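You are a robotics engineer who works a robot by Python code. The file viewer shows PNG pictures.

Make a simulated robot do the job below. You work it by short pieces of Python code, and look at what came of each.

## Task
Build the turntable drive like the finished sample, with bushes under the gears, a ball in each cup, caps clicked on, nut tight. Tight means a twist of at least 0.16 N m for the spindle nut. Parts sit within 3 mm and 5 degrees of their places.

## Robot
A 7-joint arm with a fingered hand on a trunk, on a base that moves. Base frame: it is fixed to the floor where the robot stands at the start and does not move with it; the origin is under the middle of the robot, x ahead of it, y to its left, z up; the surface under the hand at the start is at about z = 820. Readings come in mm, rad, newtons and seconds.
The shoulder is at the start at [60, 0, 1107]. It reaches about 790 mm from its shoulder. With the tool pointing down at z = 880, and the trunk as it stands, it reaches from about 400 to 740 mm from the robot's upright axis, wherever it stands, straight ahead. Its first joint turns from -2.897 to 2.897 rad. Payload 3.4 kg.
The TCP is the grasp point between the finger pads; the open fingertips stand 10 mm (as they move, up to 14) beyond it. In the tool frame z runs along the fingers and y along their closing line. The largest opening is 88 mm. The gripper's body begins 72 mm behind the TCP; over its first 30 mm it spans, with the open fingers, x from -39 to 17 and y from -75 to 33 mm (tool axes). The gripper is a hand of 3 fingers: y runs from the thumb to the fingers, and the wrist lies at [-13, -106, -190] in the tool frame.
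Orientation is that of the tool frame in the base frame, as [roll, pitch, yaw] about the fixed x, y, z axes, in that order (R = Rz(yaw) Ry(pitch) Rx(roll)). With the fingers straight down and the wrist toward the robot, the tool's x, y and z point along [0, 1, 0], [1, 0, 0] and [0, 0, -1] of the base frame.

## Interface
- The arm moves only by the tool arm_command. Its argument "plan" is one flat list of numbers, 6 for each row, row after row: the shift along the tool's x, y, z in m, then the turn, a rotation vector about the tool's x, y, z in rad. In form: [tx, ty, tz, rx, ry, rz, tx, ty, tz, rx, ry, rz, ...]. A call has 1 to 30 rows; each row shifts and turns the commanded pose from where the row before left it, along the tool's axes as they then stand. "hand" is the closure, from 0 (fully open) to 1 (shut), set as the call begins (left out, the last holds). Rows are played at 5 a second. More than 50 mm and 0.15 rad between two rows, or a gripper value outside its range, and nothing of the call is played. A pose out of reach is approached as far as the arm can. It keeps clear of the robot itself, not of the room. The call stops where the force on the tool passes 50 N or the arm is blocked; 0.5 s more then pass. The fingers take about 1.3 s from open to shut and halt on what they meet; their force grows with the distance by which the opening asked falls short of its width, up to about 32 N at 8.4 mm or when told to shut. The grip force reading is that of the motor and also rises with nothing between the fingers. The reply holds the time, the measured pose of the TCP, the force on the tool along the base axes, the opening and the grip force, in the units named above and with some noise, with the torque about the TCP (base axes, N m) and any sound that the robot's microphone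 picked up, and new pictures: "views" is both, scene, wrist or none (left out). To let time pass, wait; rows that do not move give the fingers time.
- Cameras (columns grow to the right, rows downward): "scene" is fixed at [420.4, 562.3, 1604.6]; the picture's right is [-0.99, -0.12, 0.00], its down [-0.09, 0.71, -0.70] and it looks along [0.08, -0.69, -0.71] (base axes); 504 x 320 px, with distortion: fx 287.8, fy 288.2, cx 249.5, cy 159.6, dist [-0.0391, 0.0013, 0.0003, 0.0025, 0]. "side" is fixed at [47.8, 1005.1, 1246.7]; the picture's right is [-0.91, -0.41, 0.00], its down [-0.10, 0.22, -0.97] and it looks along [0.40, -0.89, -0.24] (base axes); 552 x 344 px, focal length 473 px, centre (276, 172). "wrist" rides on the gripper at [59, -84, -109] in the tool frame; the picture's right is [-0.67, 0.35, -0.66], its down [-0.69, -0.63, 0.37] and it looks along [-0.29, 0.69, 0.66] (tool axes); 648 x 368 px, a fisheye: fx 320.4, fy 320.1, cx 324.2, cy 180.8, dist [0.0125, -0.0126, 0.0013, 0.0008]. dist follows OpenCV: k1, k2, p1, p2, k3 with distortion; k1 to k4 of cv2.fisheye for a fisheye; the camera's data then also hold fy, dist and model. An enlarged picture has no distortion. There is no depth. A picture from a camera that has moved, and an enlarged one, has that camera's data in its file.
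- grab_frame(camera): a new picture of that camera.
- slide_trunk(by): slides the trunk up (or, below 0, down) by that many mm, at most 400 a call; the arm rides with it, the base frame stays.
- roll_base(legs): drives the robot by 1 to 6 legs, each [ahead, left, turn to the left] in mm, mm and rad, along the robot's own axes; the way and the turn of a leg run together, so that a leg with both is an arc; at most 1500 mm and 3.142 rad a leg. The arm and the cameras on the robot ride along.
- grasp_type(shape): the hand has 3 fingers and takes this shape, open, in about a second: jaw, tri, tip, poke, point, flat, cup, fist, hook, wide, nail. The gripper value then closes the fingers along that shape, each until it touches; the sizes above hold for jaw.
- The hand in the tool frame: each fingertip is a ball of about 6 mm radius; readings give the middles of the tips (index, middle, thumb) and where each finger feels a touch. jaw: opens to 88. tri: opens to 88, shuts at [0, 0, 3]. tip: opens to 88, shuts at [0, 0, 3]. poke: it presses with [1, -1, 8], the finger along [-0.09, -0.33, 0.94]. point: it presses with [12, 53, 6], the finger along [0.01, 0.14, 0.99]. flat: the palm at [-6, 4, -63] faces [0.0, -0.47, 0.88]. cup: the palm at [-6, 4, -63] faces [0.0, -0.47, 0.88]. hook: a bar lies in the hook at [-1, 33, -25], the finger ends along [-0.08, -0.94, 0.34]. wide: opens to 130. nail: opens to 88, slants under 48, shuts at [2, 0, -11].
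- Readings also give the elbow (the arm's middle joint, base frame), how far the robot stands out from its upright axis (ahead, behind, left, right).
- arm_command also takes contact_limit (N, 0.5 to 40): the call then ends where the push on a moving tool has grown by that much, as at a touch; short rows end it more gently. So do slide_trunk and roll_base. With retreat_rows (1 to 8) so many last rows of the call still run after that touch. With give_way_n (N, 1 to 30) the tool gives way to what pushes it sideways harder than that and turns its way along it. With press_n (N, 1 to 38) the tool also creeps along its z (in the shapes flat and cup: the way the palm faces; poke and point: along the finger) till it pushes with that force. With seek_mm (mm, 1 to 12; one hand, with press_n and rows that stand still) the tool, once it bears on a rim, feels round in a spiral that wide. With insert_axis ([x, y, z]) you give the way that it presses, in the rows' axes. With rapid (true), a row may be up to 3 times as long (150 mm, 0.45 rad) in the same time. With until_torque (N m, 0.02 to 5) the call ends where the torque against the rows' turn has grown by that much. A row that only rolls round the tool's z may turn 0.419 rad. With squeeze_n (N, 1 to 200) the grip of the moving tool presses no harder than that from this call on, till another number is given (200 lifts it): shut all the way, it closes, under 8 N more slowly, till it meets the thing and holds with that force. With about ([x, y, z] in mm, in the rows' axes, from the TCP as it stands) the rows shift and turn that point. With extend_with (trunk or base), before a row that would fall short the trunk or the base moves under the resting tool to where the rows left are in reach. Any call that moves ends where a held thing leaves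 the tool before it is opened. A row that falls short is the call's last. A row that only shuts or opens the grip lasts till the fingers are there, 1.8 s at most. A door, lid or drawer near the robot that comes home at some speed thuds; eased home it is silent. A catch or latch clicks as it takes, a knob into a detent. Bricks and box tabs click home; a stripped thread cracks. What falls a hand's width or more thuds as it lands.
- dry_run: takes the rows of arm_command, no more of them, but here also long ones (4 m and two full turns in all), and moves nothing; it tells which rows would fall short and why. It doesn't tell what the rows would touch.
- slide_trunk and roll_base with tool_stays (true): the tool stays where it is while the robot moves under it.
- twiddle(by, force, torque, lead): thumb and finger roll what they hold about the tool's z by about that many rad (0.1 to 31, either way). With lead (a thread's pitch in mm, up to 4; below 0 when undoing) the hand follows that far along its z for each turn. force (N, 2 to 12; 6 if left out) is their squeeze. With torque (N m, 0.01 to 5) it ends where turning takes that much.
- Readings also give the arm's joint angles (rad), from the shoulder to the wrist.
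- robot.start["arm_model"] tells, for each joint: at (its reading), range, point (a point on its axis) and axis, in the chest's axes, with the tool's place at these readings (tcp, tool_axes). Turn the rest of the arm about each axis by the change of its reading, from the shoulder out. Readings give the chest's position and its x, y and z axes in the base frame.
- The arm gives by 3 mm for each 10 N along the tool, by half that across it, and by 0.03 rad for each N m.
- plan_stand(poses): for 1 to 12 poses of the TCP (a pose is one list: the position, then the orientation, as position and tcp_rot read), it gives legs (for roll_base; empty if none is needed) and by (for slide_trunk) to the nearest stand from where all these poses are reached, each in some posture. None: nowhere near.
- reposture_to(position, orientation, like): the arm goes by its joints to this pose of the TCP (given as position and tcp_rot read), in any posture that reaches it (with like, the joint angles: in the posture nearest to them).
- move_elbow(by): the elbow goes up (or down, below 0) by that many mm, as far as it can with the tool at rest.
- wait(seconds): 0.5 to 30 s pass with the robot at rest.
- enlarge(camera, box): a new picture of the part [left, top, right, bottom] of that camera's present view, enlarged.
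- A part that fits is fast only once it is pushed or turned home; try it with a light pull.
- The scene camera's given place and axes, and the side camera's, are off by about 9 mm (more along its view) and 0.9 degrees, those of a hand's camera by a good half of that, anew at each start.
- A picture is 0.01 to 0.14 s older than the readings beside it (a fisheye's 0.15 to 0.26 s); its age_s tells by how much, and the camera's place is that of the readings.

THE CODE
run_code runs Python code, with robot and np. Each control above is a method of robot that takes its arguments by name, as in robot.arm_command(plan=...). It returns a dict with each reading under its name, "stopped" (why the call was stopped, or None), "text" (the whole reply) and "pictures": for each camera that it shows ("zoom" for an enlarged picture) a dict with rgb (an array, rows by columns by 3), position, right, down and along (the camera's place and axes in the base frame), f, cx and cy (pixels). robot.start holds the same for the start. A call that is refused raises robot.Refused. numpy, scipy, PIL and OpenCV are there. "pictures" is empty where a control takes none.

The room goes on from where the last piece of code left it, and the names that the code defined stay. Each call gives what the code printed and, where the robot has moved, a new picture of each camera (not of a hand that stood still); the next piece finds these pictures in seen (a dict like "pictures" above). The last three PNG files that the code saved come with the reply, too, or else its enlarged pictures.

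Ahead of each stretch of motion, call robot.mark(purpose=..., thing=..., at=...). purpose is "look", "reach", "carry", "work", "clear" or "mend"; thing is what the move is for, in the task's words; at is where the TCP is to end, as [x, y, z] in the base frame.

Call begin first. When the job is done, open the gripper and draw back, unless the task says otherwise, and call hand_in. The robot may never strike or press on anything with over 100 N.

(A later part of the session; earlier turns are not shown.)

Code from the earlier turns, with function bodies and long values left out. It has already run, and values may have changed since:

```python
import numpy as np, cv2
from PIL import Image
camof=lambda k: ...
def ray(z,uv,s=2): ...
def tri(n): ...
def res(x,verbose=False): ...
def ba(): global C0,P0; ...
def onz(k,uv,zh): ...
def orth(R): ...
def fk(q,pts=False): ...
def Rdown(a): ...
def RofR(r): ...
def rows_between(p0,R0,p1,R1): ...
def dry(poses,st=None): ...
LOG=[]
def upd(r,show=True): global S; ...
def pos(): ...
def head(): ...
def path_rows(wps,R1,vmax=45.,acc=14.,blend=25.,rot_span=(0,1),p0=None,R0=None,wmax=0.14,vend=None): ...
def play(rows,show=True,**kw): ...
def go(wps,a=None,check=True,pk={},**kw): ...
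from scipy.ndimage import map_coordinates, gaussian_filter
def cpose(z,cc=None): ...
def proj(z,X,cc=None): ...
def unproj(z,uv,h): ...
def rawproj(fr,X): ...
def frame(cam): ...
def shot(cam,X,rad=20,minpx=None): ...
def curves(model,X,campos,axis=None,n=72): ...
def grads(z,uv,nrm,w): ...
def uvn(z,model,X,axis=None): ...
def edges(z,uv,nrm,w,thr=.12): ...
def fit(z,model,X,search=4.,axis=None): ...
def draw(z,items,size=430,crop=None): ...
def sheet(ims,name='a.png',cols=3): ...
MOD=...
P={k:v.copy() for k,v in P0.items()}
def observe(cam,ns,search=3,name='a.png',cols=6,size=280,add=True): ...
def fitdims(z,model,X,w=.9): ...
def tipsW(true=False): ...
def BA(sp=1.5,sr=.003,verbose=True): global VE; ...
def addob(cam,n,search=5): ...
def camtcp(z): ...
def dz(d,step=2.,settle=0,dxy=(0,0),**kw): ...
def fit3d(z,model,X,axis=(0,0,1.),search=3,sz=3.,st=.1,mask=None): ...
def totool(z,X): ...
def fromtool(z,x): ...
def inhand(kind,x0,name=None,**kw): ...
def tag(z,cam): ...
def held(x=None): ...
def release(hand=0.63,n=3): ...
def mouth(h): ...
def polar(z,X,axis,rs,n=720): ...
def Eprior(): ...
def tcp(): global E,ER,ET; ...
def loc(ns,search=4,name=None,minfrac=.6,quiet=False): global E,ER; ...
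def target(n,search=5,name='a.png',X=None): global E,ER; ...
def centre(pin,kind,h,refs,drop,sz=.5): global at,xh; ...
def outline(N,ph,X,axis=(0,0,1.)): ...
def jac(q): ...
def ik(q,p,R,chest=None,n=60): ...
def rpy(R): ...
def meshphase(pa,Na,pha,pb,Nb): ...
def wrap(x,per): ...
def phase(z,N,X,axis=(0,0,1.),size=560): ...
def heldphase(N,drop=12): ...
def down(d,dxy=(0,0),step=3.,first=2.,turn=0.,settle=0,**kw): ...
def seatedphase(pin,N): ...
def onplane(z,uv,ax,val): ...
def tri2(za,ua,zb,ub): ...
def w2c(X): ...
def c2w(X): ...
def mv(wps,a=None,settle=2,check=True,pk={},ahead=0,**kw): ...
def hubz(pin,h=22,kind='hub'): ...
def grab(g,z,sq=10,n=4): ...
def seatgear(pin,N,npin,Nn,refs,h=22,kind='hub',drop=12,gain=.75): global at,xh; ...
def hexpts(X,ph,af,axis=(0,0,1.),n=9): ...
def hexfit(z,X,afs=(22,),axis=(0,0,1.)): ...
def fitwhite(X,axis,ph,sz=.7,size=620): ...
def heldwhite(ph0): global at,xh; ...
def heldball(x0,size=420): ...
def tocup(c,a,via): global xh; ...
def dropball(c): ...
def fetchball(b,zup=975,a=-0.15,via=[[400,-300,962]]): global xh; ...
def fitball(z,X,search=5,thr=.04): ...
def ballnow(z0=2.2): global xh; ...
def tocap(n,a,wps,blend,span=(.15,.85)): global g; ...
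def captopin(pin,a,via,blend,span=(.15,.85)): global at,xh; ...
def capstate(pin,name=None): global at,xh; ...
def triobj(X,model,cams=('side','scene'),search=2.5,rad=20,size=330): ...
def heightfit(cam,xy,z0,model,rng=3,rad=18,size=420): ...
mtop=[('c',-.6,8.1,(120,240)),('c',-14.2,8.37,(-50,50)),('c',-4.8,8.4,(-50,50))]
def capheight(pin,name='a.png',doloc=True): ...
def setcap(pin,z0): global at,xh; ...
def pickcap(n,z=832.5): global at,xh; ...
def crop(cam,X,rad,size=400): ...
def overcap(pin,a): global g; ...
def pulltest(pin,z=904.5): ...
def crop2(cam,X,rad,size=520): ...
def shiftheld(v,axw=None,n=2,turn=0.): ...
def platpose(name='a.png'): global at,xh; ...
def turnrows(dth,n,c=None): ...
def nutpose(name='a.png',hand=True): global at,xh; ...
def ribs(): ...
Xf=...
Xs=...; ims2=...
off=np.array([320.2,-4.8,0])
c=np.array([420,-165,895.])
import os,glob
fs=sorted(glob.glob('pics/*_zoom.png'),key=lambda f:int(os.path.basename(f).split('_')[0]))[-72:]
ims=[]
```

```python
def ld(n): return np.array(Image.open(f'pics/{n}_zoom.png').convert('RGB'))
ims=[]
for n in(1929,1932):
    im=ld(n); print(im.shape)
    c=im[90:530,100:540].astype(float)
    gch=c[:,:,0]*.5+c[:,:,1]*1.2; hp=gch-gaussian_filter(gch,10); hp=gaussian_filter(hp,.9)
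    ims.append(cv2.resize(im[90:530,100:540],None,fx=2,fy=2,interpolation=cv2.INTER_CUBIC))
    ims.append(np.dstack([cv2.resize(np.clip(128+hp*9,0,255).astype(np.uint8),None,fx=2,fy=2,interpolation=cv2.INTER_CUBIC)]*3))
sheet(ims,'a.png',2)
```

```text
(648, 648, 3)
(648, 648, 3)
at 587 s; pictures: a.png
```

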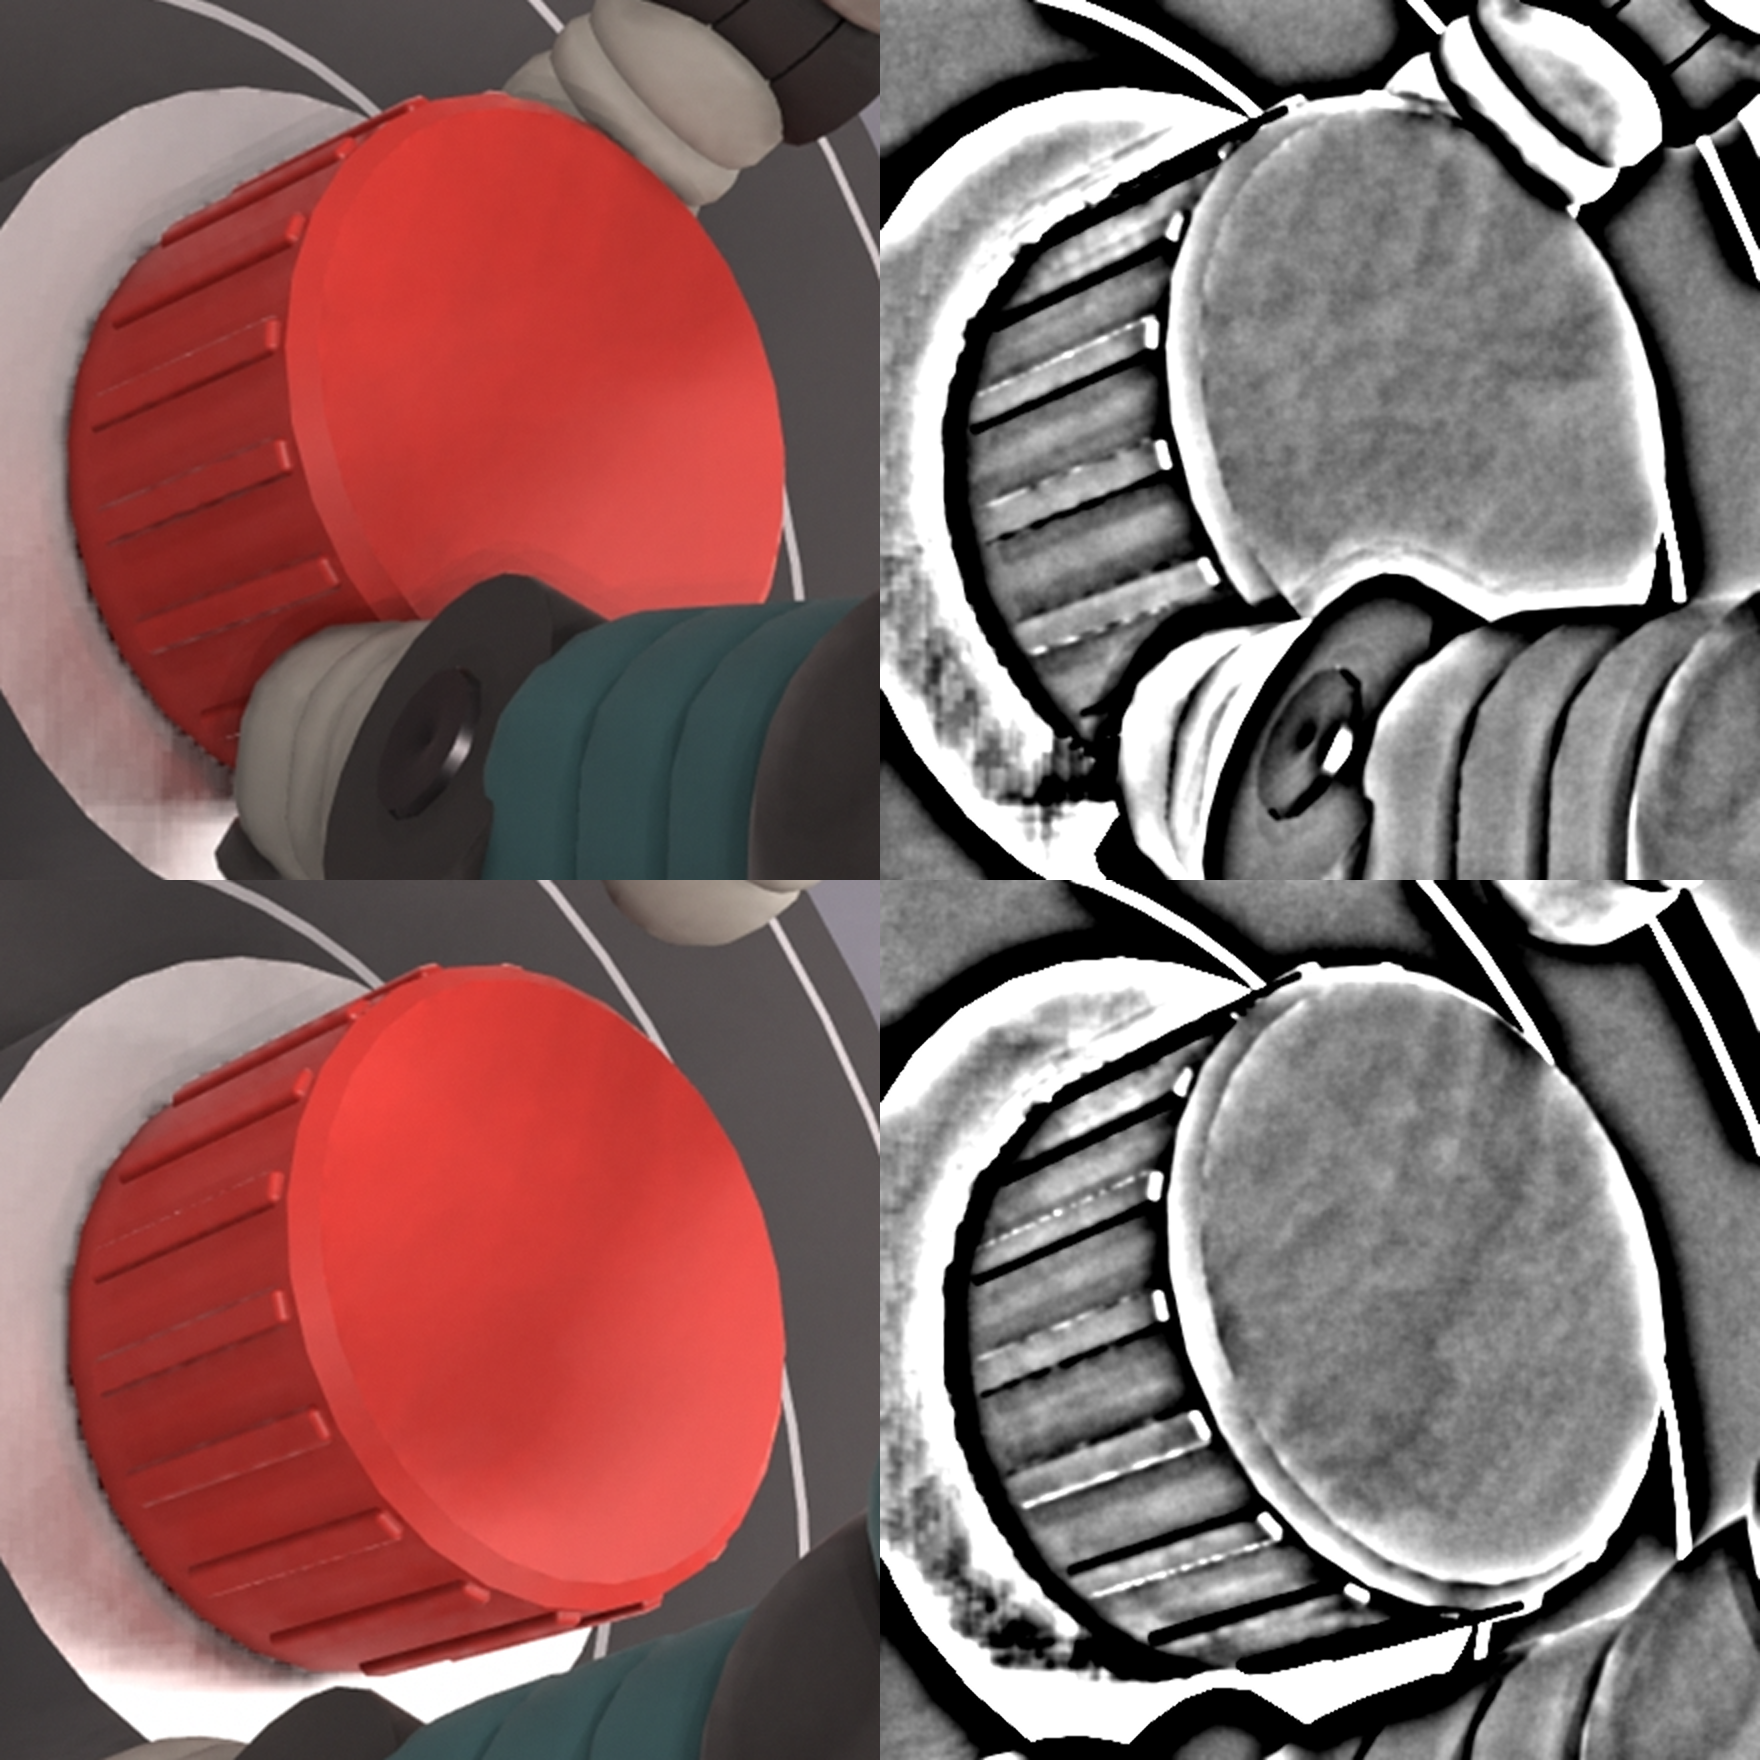

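```python
def rim(n,guess):
    im=ld(n).astype(float); red=gaussian_filter(im[:,:,0],.6)
    cx,cy,A,B,ph=guess
    def ell(t,dr=0):
        u=(A+dr)*np.cos(t); v=(B+dr*B/A)*np.sin(t); return np.c_[cx+u*np.cos(ph)-v*np.sin(ph),cy+u*np.sin(ph)+v*np.cos(ph)]
    out={}
    for nm,(t0,t1),ch in(('near',(62,150),red),('far',(-112,-42),gaussian_filter(im[:,:,0]-im[:,:,1],.6))):
        ts=np.radians(np.arange(t0,t1,.25)); drs=np.arange(-9,9,.1)
        I=np.array([map_coordinates(ch,ell(ts,d)[:,::-1].T,order=3) for d in drs]); G=-np.gradient(I,axis=0)
        G=gaussian_filter(G,(2,1)); k=G.argmax(0); r=[]
        for j,kk in enumerate(k):
            w=np.clip(G[max(0,kk-14):kk+15,j]-.3*G[kk,j],0,None); r.append((w*drs[max(0,kk-14):kk+15]).sum()/w.sum())
        r=np.array(r); res=r-np.polyval(np.polyfit(ts,r,4),ts); out[nm]=(np.degrees(ts),res,r)
    # ribs: brightness just outside the near rim
    ts=np.radians(np.arange(62,150,.25)); rr=np.polyval(np.polyfit(ts,out['near'][2],4),ts)
    rb=np.array([np.max([map_coordinates(red,ell(np.array([t]),r_+d)[:,::-1].T,order=1)[0] for d in np.arange(6,11,1.)]) for t,r_ in zip(ts,rr)])
    return out,rb,ell
def pts2ell(p):
    p=np.array(p,np.float32)/2+[100,90]; (cx,cy),(w,h),an=cv2.fitEllipse(p.astype(np.float32))
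    return (cx,cy,h/2,w/2,np.radians(an+90)) if h>w else (cx,cy,w/2,h/2,np.radians(an))
g2=pts2ell(np.array([(289,1200),(302,1110),(360,1017),(480,966),(600,1000),(700,1090),(770,1240),(785,1360),(755,1490),(660,1598),(560,1611),(430,1540),(335,1415),(298,1300)])-[0,880])
print(g2)
g2=(g2[0],g2[1],g2[2],g2[3],g2[4]%np.pi); g1=(g2[0]-.7,g2[1]+4.5,*g2[2:])
img=np.full((900,1500,3),255,np.uint8)
for i,(n,gs) in enumerate(((1929,g1),(1932,g2))):
    out,rb,ell=rim(n,gs)
    t,res,_=out['near']; col=[(200,0,0),(0,0,200)][i]
    cv2.polylines(img,[np.c_[(t-62)*17,150-res*130].astype(np.int32)],False,col,2)
    cv2.polylines(img,[np.c_[(t-62)*17,450-(rb-rb.mean())*2].astype(np.int32)],False,col,2)
    t2,res2,_=out['far']; cv2.polylines(img,[np.c_[(t2+112)*17,750-res2*130].astype(np.int32)],False,col,2)
for k in range(0,90,10): cv2.line(img,(k*17,0),(k*17,900),(200,200,200),1)
Image.fromarray(img).save('a.png')
```

```text
(368.48651123046875, 293.5435791015625, 166.28590393066406, 118.0009994506836, np.float64(4.377655996656522))
at 587 s; pictures: a.png
```

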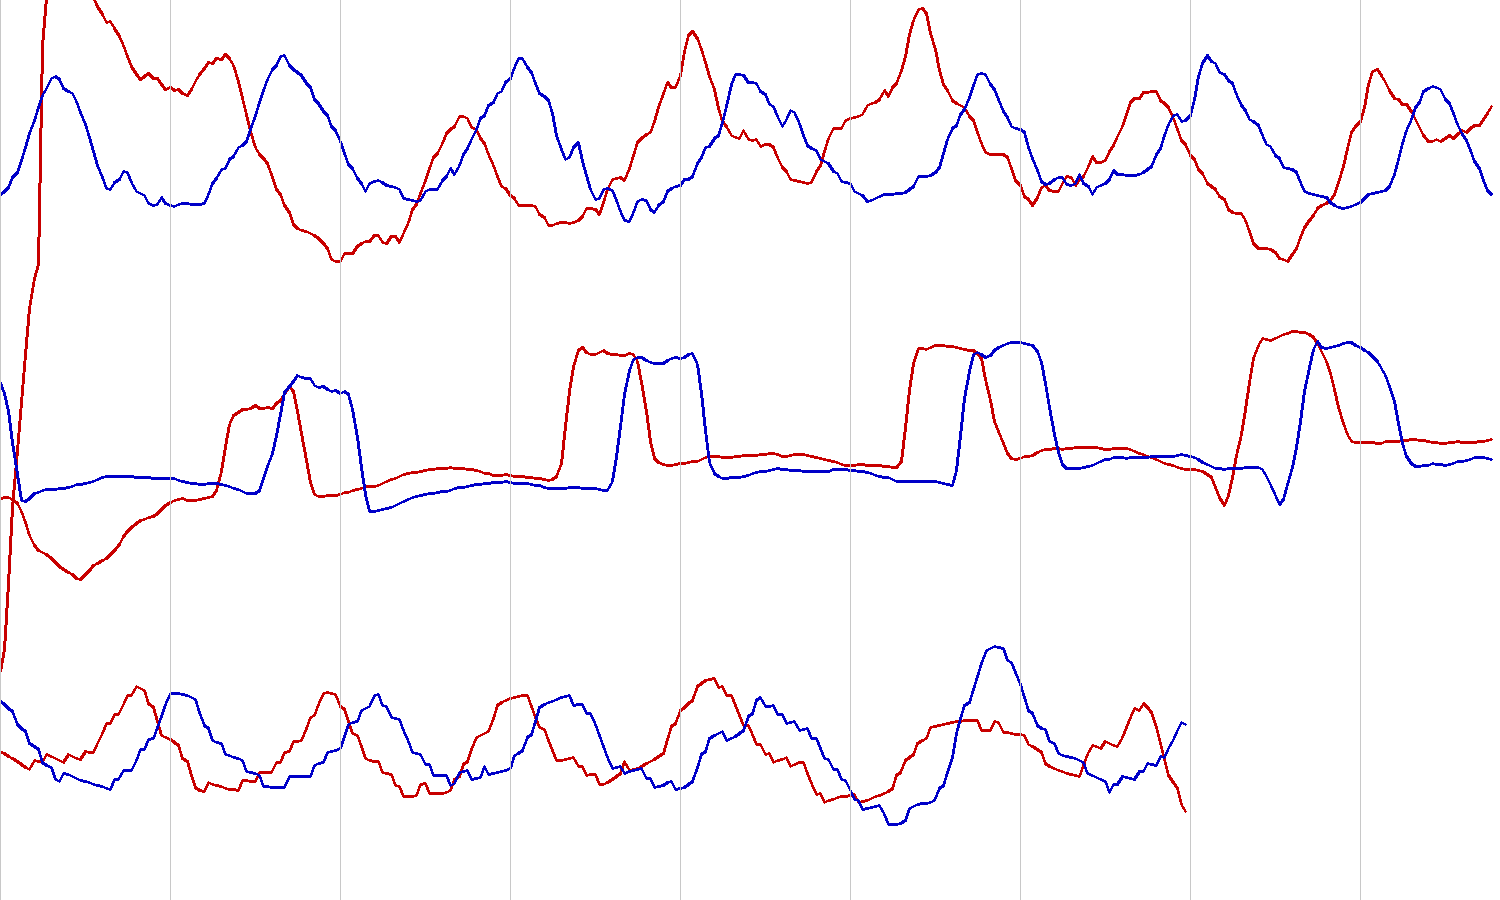

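Request:
hand_in()

```text
Handed in.
```

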